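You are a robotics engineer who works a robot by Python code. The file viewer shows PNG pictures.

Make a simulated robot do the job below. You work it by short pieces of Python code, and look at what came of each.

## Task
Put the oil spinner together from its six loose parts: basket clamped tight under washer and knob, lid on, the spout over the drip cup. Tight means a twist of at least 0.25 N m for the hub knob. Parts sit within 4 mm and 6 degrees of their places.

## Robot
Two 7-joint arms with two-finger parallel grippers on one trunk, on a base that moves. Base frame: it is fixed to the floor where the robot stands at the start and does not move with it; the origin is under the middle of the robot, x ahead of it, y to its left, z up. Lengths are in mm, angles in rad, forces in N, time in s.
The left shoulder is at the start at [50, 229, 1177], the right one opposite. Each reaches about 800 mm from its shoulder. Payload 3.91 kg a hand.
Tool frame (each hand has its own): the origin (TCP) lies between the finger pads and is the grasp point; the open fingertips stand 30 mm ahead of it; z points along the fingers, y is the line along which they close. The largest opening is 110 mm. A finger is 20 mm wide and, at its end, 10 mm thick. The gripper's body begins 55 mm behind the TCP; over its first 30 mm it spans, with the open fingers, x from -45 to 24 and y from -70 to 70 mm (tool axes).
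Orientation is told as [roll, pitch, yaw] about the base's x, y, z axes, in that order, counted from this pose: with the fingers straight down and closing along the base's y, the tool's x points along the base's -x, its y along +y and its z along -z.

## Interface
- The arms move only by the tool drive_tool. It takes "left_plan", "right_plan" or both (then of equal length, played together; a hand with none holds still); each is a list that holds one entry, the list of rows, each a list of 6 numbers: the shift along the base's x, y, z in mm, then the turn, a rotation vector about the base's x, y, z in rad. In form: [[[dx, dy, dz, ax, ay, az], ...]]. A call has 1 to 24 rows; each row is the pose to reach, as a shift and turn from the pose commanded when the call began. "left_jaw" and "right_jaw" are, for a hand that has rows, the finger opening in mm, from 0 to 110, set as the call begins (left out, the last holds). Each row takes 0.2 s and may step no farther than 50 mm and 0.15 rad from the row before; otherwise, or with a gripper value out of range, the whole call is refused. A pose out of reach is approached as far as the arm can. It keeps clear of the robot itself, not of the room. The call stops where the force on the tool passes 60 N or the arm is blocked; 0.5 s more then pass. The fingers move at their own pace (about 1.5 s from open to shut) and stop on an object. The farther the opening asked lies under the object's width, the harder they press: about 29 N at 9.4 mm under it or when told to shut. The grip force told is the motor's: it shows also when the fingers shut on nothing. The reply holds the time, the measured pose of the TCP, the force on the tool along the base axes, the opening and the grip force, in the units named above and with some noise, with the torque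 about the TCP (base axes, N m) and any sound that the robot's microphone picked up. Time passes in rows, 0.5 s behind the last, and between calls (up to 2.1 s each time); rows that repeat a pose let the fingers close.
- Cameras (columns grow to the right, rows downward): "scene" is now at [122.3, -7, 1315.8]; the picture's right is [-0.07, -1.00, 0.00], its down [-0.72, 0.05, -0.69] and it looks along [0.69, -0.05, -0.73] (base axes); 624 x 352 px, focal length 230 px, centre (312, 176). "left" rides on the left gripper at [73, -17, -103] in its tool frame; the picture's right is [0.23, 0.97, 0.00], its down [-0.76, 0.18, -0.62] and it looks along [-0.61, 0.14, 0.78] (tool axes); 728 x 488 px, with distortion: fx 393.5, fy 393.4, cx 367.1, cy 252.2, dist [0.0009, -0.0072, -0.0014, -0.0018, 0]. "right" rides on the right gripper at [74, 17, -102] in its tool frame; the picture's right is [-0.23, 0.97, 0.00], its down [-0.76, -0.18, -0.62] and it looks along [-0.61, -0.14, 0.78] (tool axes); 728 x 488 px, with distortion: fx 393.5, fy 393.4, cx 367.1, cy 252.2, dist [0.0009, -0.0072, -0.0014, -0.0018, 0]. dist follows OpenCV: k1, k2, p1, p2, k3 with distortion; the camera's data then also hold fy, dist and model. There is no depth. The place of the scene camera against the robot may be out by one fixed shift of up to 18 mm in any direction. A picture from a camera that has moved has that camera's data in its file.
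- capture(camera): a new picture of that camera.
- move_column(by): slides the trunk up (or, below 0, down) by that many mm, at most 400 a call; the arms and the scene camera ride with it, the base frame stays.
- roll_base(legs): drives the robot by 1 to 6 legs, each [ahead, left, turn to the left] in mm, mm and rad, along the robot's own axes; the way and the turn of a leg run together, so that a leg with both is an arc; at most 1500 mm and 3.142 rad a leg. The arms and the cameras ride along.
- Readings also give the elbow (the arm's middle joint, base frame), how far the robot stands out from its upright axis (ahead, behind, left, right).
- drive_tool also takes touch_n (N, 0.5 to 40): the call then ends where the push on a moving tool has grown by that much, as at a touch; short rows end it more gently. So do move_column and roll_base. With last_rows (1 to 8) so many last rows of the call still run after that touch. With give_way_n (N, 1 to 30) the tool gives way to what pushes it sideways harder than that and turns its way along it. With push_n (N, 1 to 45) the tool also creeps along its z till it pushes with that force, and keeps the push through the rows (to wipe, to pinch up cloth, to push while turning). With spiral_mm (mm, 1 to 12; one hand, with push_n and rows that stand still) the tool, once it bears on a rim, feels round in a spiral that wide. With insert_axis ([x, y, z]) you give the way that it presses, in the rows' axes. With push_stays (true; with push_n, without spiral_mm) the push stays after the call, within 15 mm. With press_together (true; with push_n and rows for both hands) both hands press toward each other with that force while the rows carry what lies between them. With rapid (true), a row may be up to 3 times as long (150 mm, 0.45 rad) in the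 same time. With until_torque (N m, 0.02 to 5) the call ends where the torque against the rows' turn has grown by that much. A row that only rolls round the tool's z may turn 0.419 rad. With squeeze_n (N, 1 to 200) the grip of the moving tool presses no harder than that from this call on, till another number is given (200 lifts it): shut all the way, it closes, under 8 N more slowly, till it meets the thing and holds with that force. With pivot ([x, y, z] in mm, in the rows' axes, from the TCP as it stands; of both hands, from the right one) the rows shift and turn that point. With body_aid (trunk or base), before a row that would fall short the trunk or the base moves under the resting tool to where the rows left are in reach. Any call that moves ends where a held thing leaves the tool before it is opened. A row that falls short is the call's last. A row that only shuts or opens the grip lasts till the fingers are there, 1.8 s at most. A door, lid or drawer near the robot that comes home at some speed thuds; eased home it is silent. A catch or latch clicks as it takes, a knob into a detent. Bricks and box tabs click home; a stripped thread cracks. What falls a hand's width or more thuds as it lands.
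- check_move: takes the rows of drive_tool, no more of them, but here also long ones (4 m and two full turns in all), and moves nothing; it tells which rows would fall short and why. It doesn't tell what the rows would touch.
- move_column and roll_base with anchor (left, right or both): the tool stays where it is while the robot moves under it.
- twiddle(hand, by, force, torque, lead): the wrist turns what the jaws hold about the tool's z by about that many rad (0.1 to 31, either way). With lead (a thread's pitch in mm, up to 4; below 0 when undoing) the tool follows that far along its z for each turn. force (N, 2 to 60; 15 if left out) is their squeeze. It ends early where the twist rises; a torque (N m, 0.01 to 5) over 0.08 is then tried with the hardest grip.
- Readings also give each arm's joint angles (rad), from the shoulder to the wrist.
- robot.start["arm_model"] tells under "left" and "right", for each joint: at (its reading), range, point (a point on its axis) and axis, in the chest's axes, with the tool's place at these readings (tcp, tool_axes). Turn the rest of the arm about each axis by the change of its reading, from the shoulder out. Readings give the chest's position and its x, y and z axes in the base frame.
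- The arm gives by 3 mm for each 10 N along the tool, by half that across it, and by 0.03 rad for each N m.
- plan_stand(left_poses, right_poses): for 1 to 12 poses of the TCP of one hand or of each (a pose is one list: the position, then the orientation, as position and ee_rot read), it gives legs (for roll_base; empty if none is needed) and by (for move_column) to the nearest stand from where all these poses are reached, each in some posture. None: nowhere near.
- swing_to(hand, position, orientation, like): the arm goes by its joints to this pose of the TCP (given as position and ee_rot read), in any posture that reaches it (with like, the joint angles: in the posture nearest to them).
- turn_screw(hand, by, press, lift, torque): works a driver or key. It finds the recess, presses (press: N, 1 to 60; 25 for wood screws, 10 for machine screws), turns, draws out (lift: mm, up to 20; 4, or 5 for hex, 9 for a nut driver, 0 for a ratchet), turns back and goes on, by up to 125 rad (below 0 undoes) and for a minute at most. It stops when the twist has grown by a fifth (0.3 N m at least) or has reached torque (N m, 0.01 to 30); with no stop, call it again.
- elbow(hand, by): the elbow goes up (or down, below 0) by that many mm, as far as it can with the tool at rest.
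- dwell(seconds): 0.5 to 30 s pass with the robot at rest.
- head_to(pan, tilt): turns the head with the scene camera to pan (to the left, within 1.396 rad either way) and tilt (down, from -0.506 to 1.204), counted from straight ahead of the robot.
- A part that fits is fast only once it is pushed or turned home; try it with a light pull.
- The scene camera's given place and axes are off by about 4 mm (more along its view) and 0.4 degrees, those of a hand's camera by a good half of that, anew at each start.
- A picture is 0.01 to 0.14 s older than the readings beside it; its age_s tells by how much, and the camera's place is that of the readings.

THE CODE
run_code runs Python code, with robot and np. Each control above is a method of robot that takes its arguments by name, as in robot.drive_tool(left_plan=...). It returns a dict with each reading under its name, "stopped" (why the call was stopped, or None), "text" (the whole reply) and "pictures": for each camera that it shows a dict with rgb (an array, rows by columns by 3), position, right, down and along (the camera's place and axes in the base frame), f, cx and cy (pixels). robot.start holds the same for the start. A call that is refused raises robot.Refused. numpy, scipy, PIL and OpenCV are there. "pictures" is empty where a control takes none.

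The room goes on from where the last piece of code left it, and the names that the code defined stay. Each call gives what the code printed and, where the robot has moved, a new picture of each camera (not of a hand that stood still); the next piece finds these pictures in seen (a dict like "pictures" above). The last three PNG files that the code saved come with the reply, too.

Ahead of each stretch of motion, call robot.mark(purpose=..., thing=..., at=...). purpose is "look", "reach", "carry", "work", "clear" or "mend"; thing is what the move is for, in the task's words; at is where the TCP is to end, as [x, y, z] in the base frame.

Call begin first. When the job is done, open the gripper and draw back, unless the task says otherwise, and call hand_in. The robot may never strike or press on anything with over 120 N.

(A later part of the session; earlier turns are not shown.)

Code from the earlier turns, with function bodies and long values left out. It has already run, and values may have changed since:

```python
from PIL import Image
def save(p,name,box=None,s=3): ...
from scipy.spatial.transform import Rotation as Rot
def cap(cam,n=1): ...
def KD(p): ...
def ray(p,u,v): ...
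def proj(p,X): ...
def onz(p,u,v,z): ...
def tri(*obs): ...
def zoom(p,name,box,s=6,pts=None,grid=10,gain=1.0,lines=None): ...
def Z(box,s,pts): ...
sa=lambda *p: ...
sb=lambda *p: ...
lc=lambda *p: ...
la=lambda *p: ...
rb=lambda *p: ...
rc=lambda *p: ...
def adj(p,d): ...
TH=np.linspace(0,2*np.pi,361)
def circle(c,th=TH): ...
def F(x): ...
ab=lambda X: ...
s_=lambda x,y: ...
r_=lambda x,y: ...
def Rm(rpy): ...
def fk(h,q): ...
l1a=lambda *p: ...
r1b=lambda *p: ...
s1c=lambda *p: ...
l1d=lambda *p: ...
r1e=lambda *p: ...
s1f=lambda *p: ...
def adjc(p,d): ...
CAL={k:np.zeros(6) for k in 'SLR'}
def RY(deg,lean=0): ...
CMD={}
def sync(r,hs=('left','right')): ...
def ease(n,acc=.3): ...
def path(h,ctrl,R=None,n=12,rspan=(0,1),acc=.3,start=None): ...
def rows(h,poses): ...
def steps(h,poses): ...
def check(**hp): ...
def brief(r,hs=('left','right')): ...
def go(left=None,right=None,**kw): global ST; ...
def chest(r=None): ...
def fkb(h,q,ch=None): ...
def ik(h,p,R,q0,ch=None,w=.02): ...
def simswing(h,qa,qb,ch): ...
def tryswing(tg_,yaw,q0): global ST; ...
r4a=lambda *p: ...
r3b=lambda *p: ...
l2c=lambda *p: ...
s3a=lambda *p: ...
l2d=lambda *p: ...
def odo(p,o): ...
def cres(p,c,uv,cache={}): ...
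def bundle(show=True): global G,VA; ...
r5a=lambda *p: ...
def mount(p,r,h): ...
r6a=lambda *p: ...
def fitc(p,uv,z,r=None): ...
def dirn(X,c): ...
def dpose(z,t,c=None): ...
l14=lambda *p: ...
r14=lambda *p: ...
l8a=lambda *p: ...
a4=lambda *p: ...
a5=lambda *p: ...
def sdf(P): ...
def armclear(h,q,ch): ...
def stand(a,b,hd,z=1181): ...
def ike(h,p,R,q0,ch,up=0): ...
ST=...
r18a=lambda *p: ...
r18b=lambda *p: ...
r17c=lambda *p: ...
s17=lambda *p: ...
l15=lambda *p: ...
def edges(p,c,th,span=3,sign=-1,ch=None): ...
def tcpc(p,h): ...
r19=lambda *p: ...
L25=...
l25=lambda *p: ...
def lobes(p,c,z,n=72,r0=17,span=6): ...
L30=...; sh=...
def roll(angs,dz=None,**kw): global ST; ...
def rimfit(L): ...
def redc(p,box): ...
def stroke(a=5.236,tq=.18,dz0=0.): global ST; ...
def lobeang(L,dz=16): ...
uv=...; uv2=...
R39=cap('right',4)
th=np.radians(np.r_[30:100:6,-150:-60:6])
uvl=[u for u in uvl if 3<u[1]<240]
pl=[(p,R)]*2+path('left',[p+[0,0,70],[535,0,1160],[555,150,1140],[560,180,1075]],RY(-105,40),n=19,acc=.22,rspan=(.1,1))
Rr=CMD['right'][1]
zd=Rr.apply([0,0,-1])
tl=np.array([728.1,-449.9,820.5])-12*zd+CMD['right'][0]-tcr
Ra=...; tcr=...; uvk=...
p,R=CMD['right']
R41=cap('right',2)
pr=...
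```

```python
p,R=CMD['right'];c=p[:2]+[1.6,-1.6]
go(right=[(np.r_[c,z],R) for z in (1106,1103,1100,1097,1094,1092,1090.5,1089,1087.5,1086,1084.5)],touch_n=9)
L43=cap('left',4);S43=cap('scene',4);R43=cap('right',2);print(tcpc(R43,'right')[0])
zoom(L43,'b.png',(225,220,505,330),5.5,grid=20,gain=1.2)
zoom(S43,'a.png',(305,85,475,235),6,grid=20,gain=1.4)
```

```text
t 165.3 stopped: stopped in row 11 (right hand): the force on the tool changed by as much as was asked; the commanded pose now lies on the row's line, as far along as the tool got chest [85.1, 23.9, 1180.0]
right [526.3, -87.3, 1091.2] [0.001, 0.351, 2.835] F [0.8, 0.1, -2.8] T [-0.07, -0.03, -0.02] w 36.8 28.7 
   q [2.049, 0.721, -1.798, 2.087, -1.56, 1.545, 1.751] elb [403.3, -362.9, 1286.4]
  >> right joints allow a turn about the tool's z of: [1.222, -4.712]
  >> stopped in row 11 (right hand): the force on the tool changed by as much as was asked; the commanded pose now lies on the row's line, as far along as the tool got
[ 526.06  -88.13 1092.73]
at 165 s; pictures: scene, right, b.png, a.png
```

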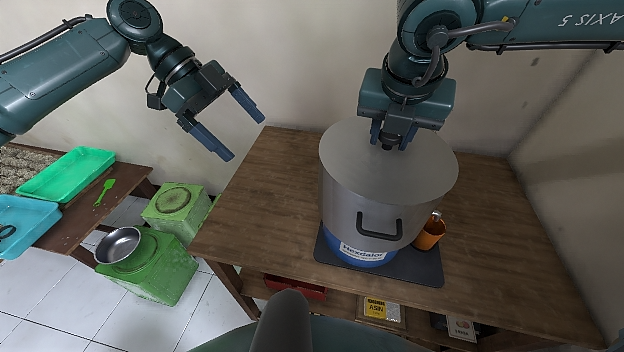

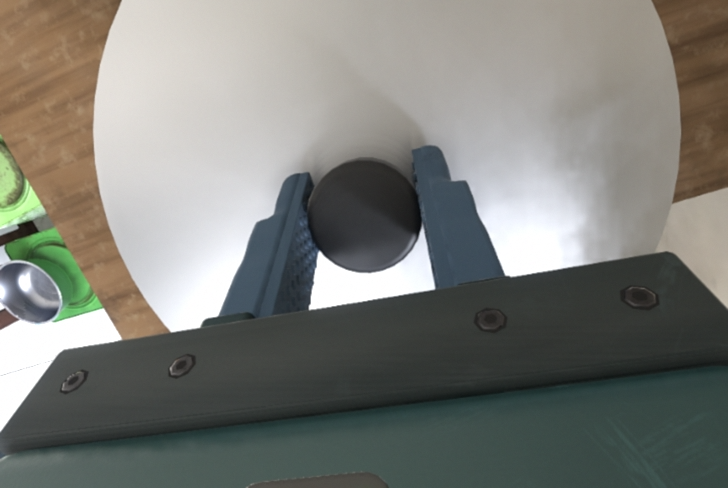

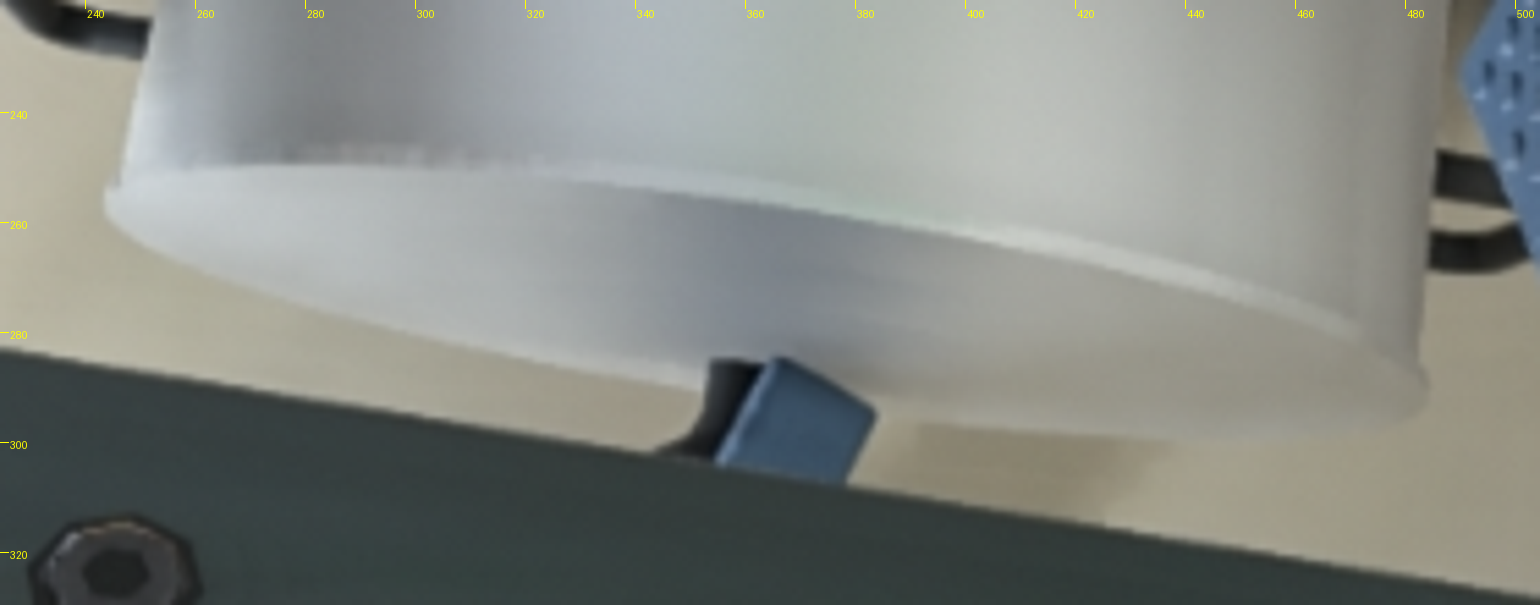

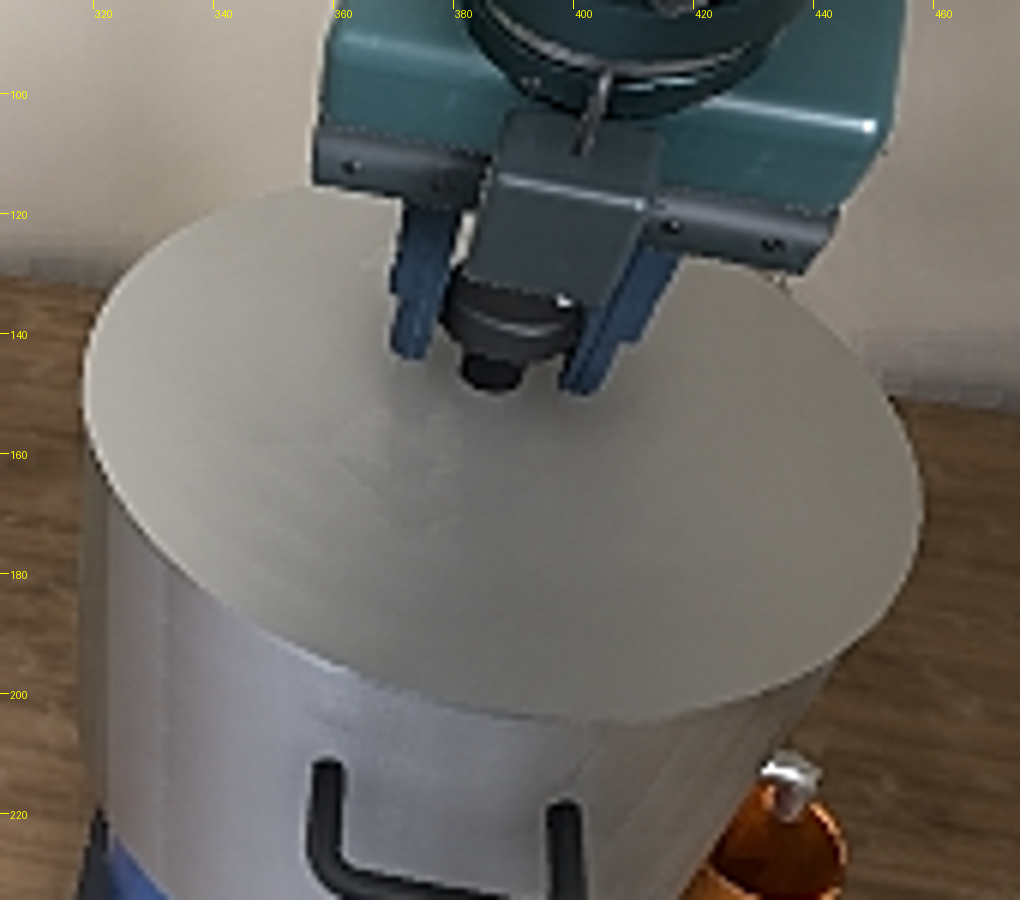

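```python
p,R=CMD['right']
pr=[(p,R)]*2+path('right',[p+[0,0,70],[670,-290,1165]],RY(-190,0),n=11,rspan=(.2,1))
if check(right=pr):
    robot.mark(purpose="clear",thing="lid",at=[670,-290,1165])
    go(right=pr,right_jaw=110)
    L44=cap('left',4);S44=cap('scene',4);R44=cap('right',4)
    cp_=circle([528.6,-87.7,1051.5,118.5],TH[::10])
    zoom(S44,'a.png',(295,100,475,300),5.5,grid=20,gain=1.4,pts=proj(adjc(S44,CAL['S']),cp_))
    zoom(L44,'b.png',(205,20,515,330),3.6,grid=20,gain=1.2)
    Ra=adjc(R44,CAL['R']);u,v=proj(Ra,[502,-233,860])[0].astype(int)
    zoom(R44,'c.png',(u-90,v-80,u+70,v+70),7,grid=20,gain=1.5,pts=proj(Ra,[[502.3,-233,z] for z in (860,882,899)]))
```

```text
right max step (np.float64(35.8), 0.061)
every row is in reach
t 169.4 stopped: None chest [86.1, 24.3, 1181.3]
right [670.9, -290.0, 1166.3] [-0.002, 0.0, 2.966] F [0.5, 0.1, -0.2] T [-0.02, 0.01, -0.01] w 109.8 0.0 
   q [2.011, 0.794, -1.768, 1.066, -1.36, 1.822, 0.559] elb [394.4, -378.5, 1276.4]
  >> right joints allow a turn about the tool's z of: [2.443, -3.491]
at 169 s; pictures: scene, right, a.png, b.png, c.png
```

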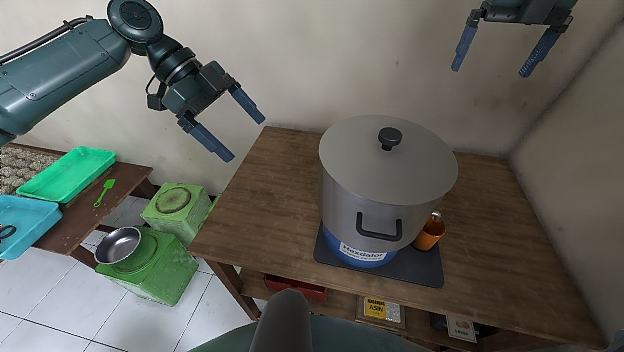

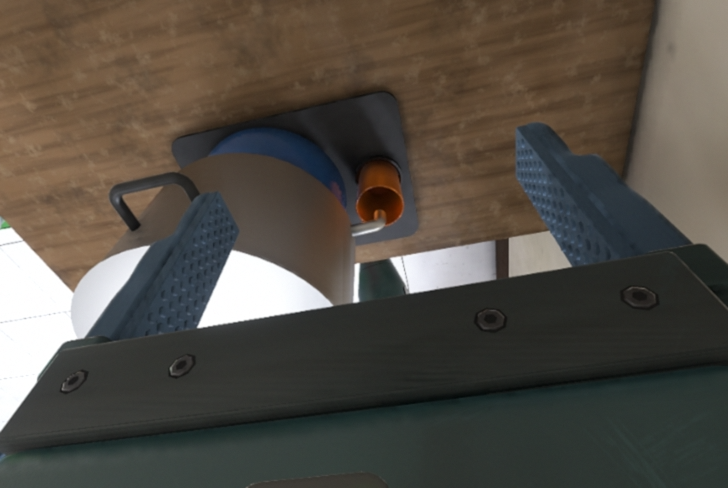

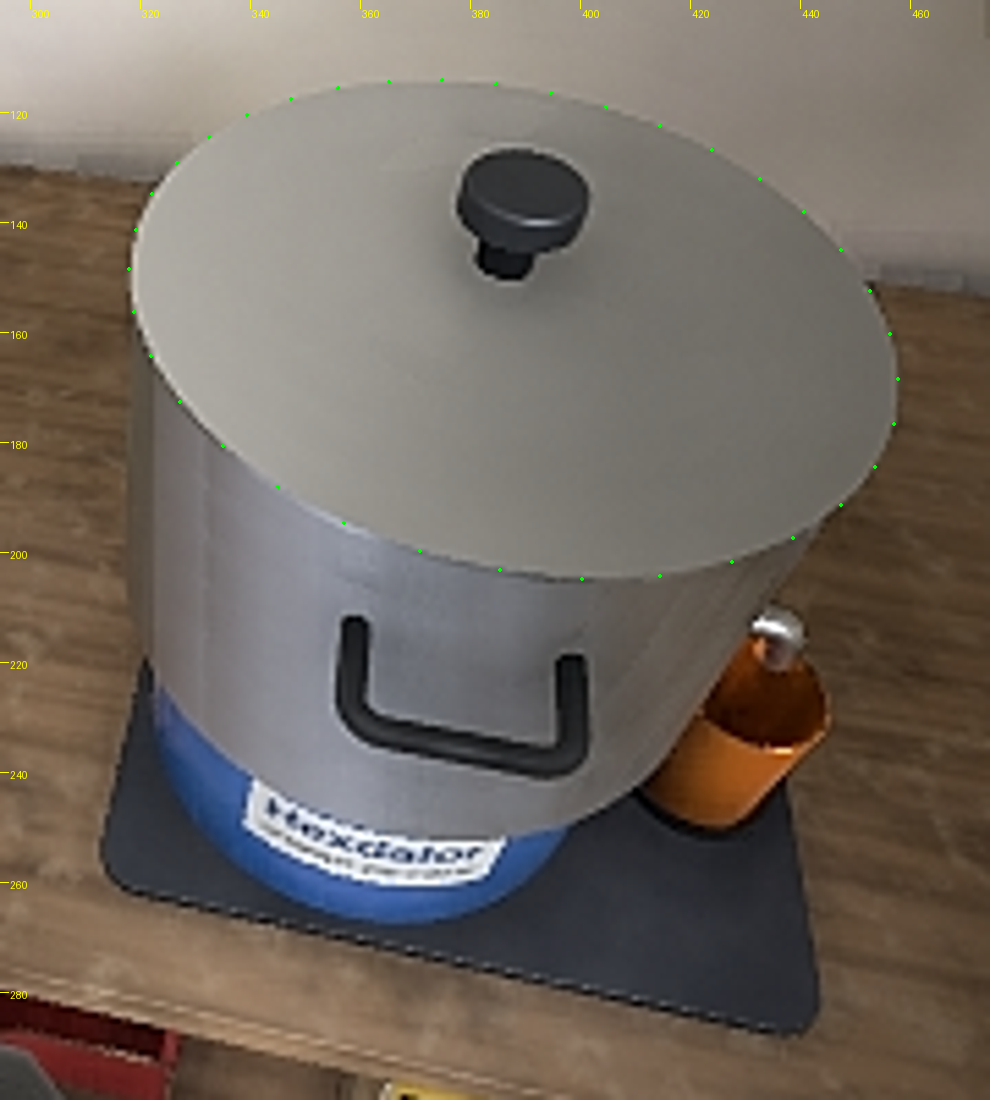

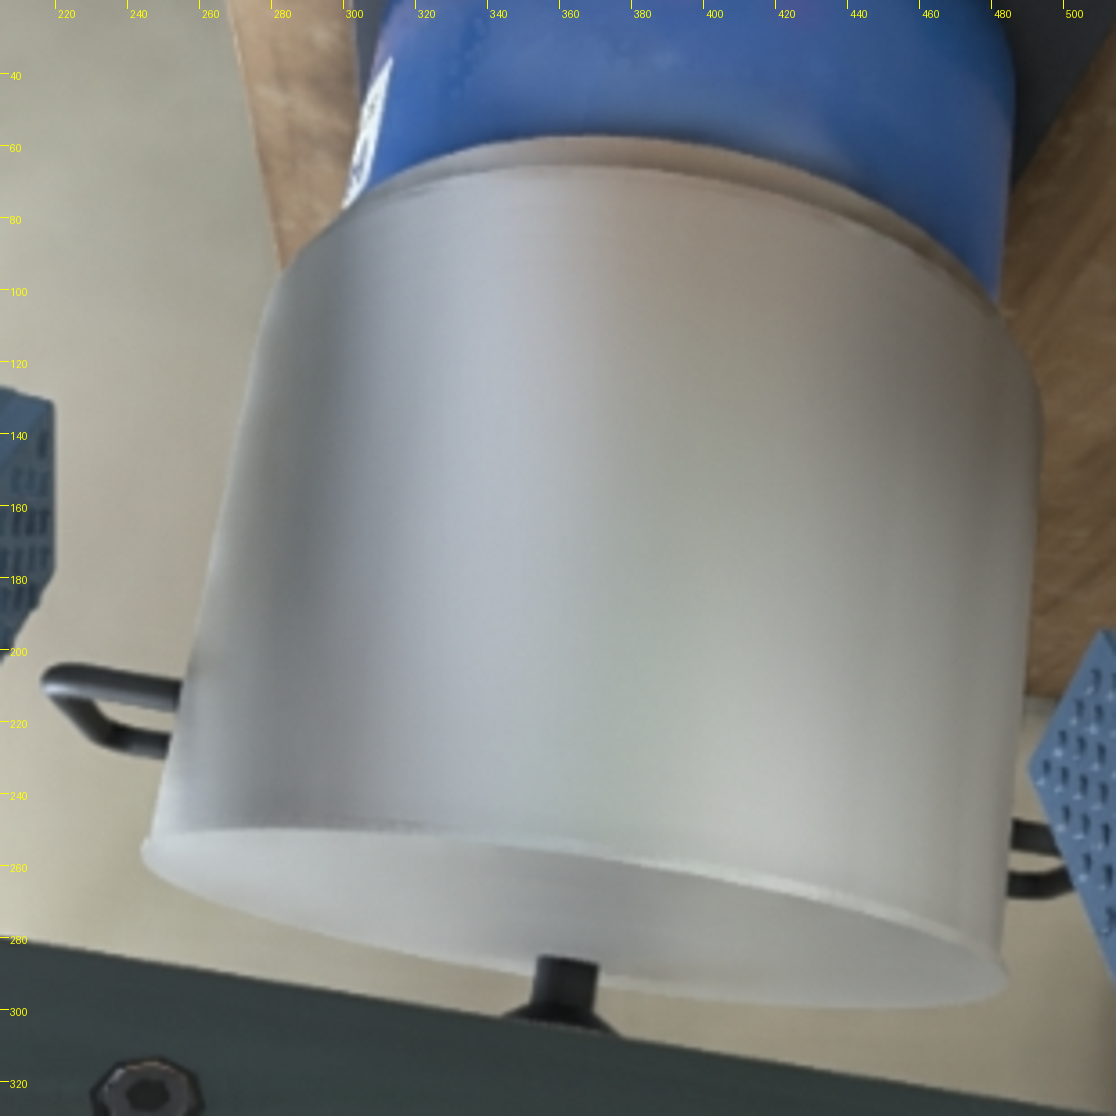

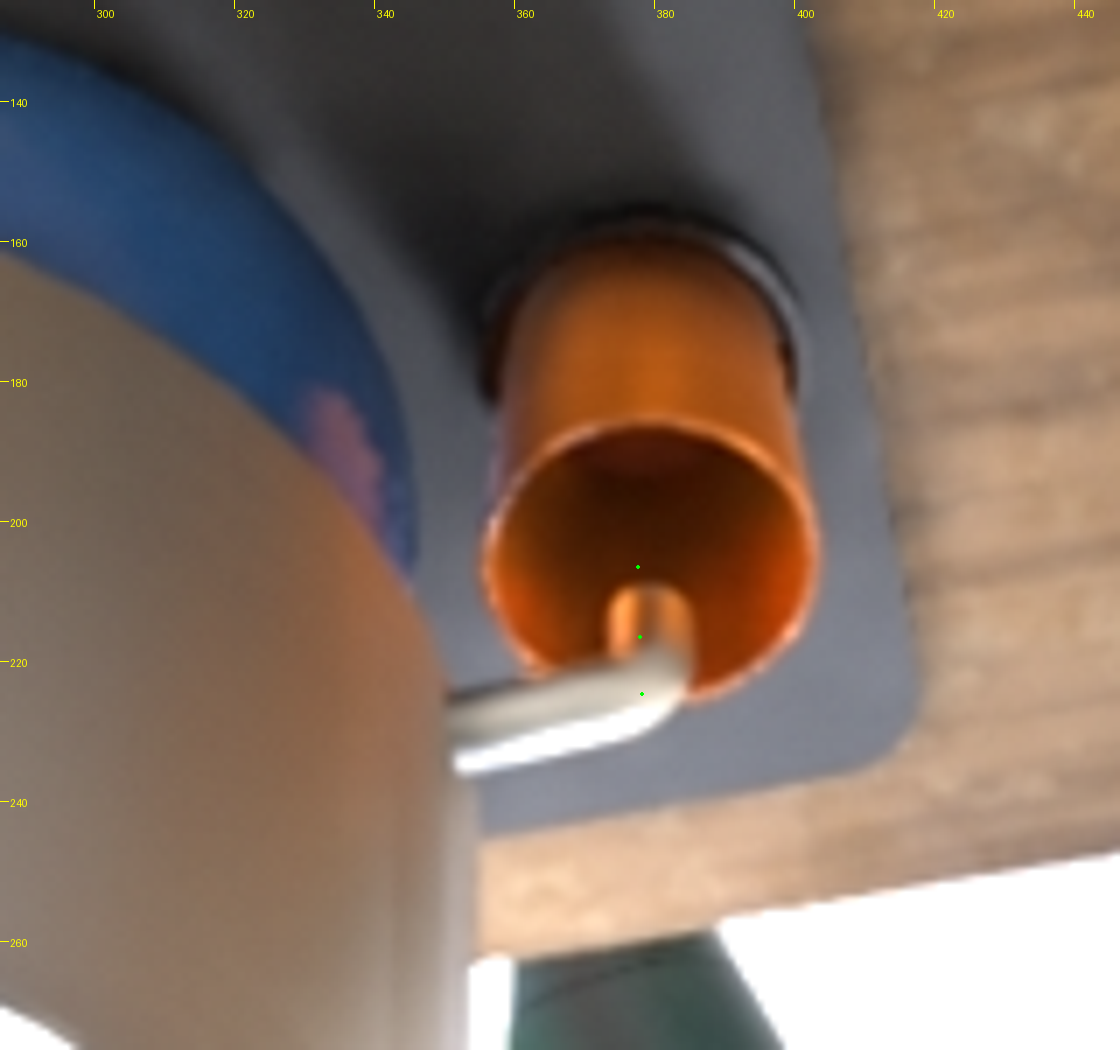

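Request:
hand_in()

```text
Handed in.
```

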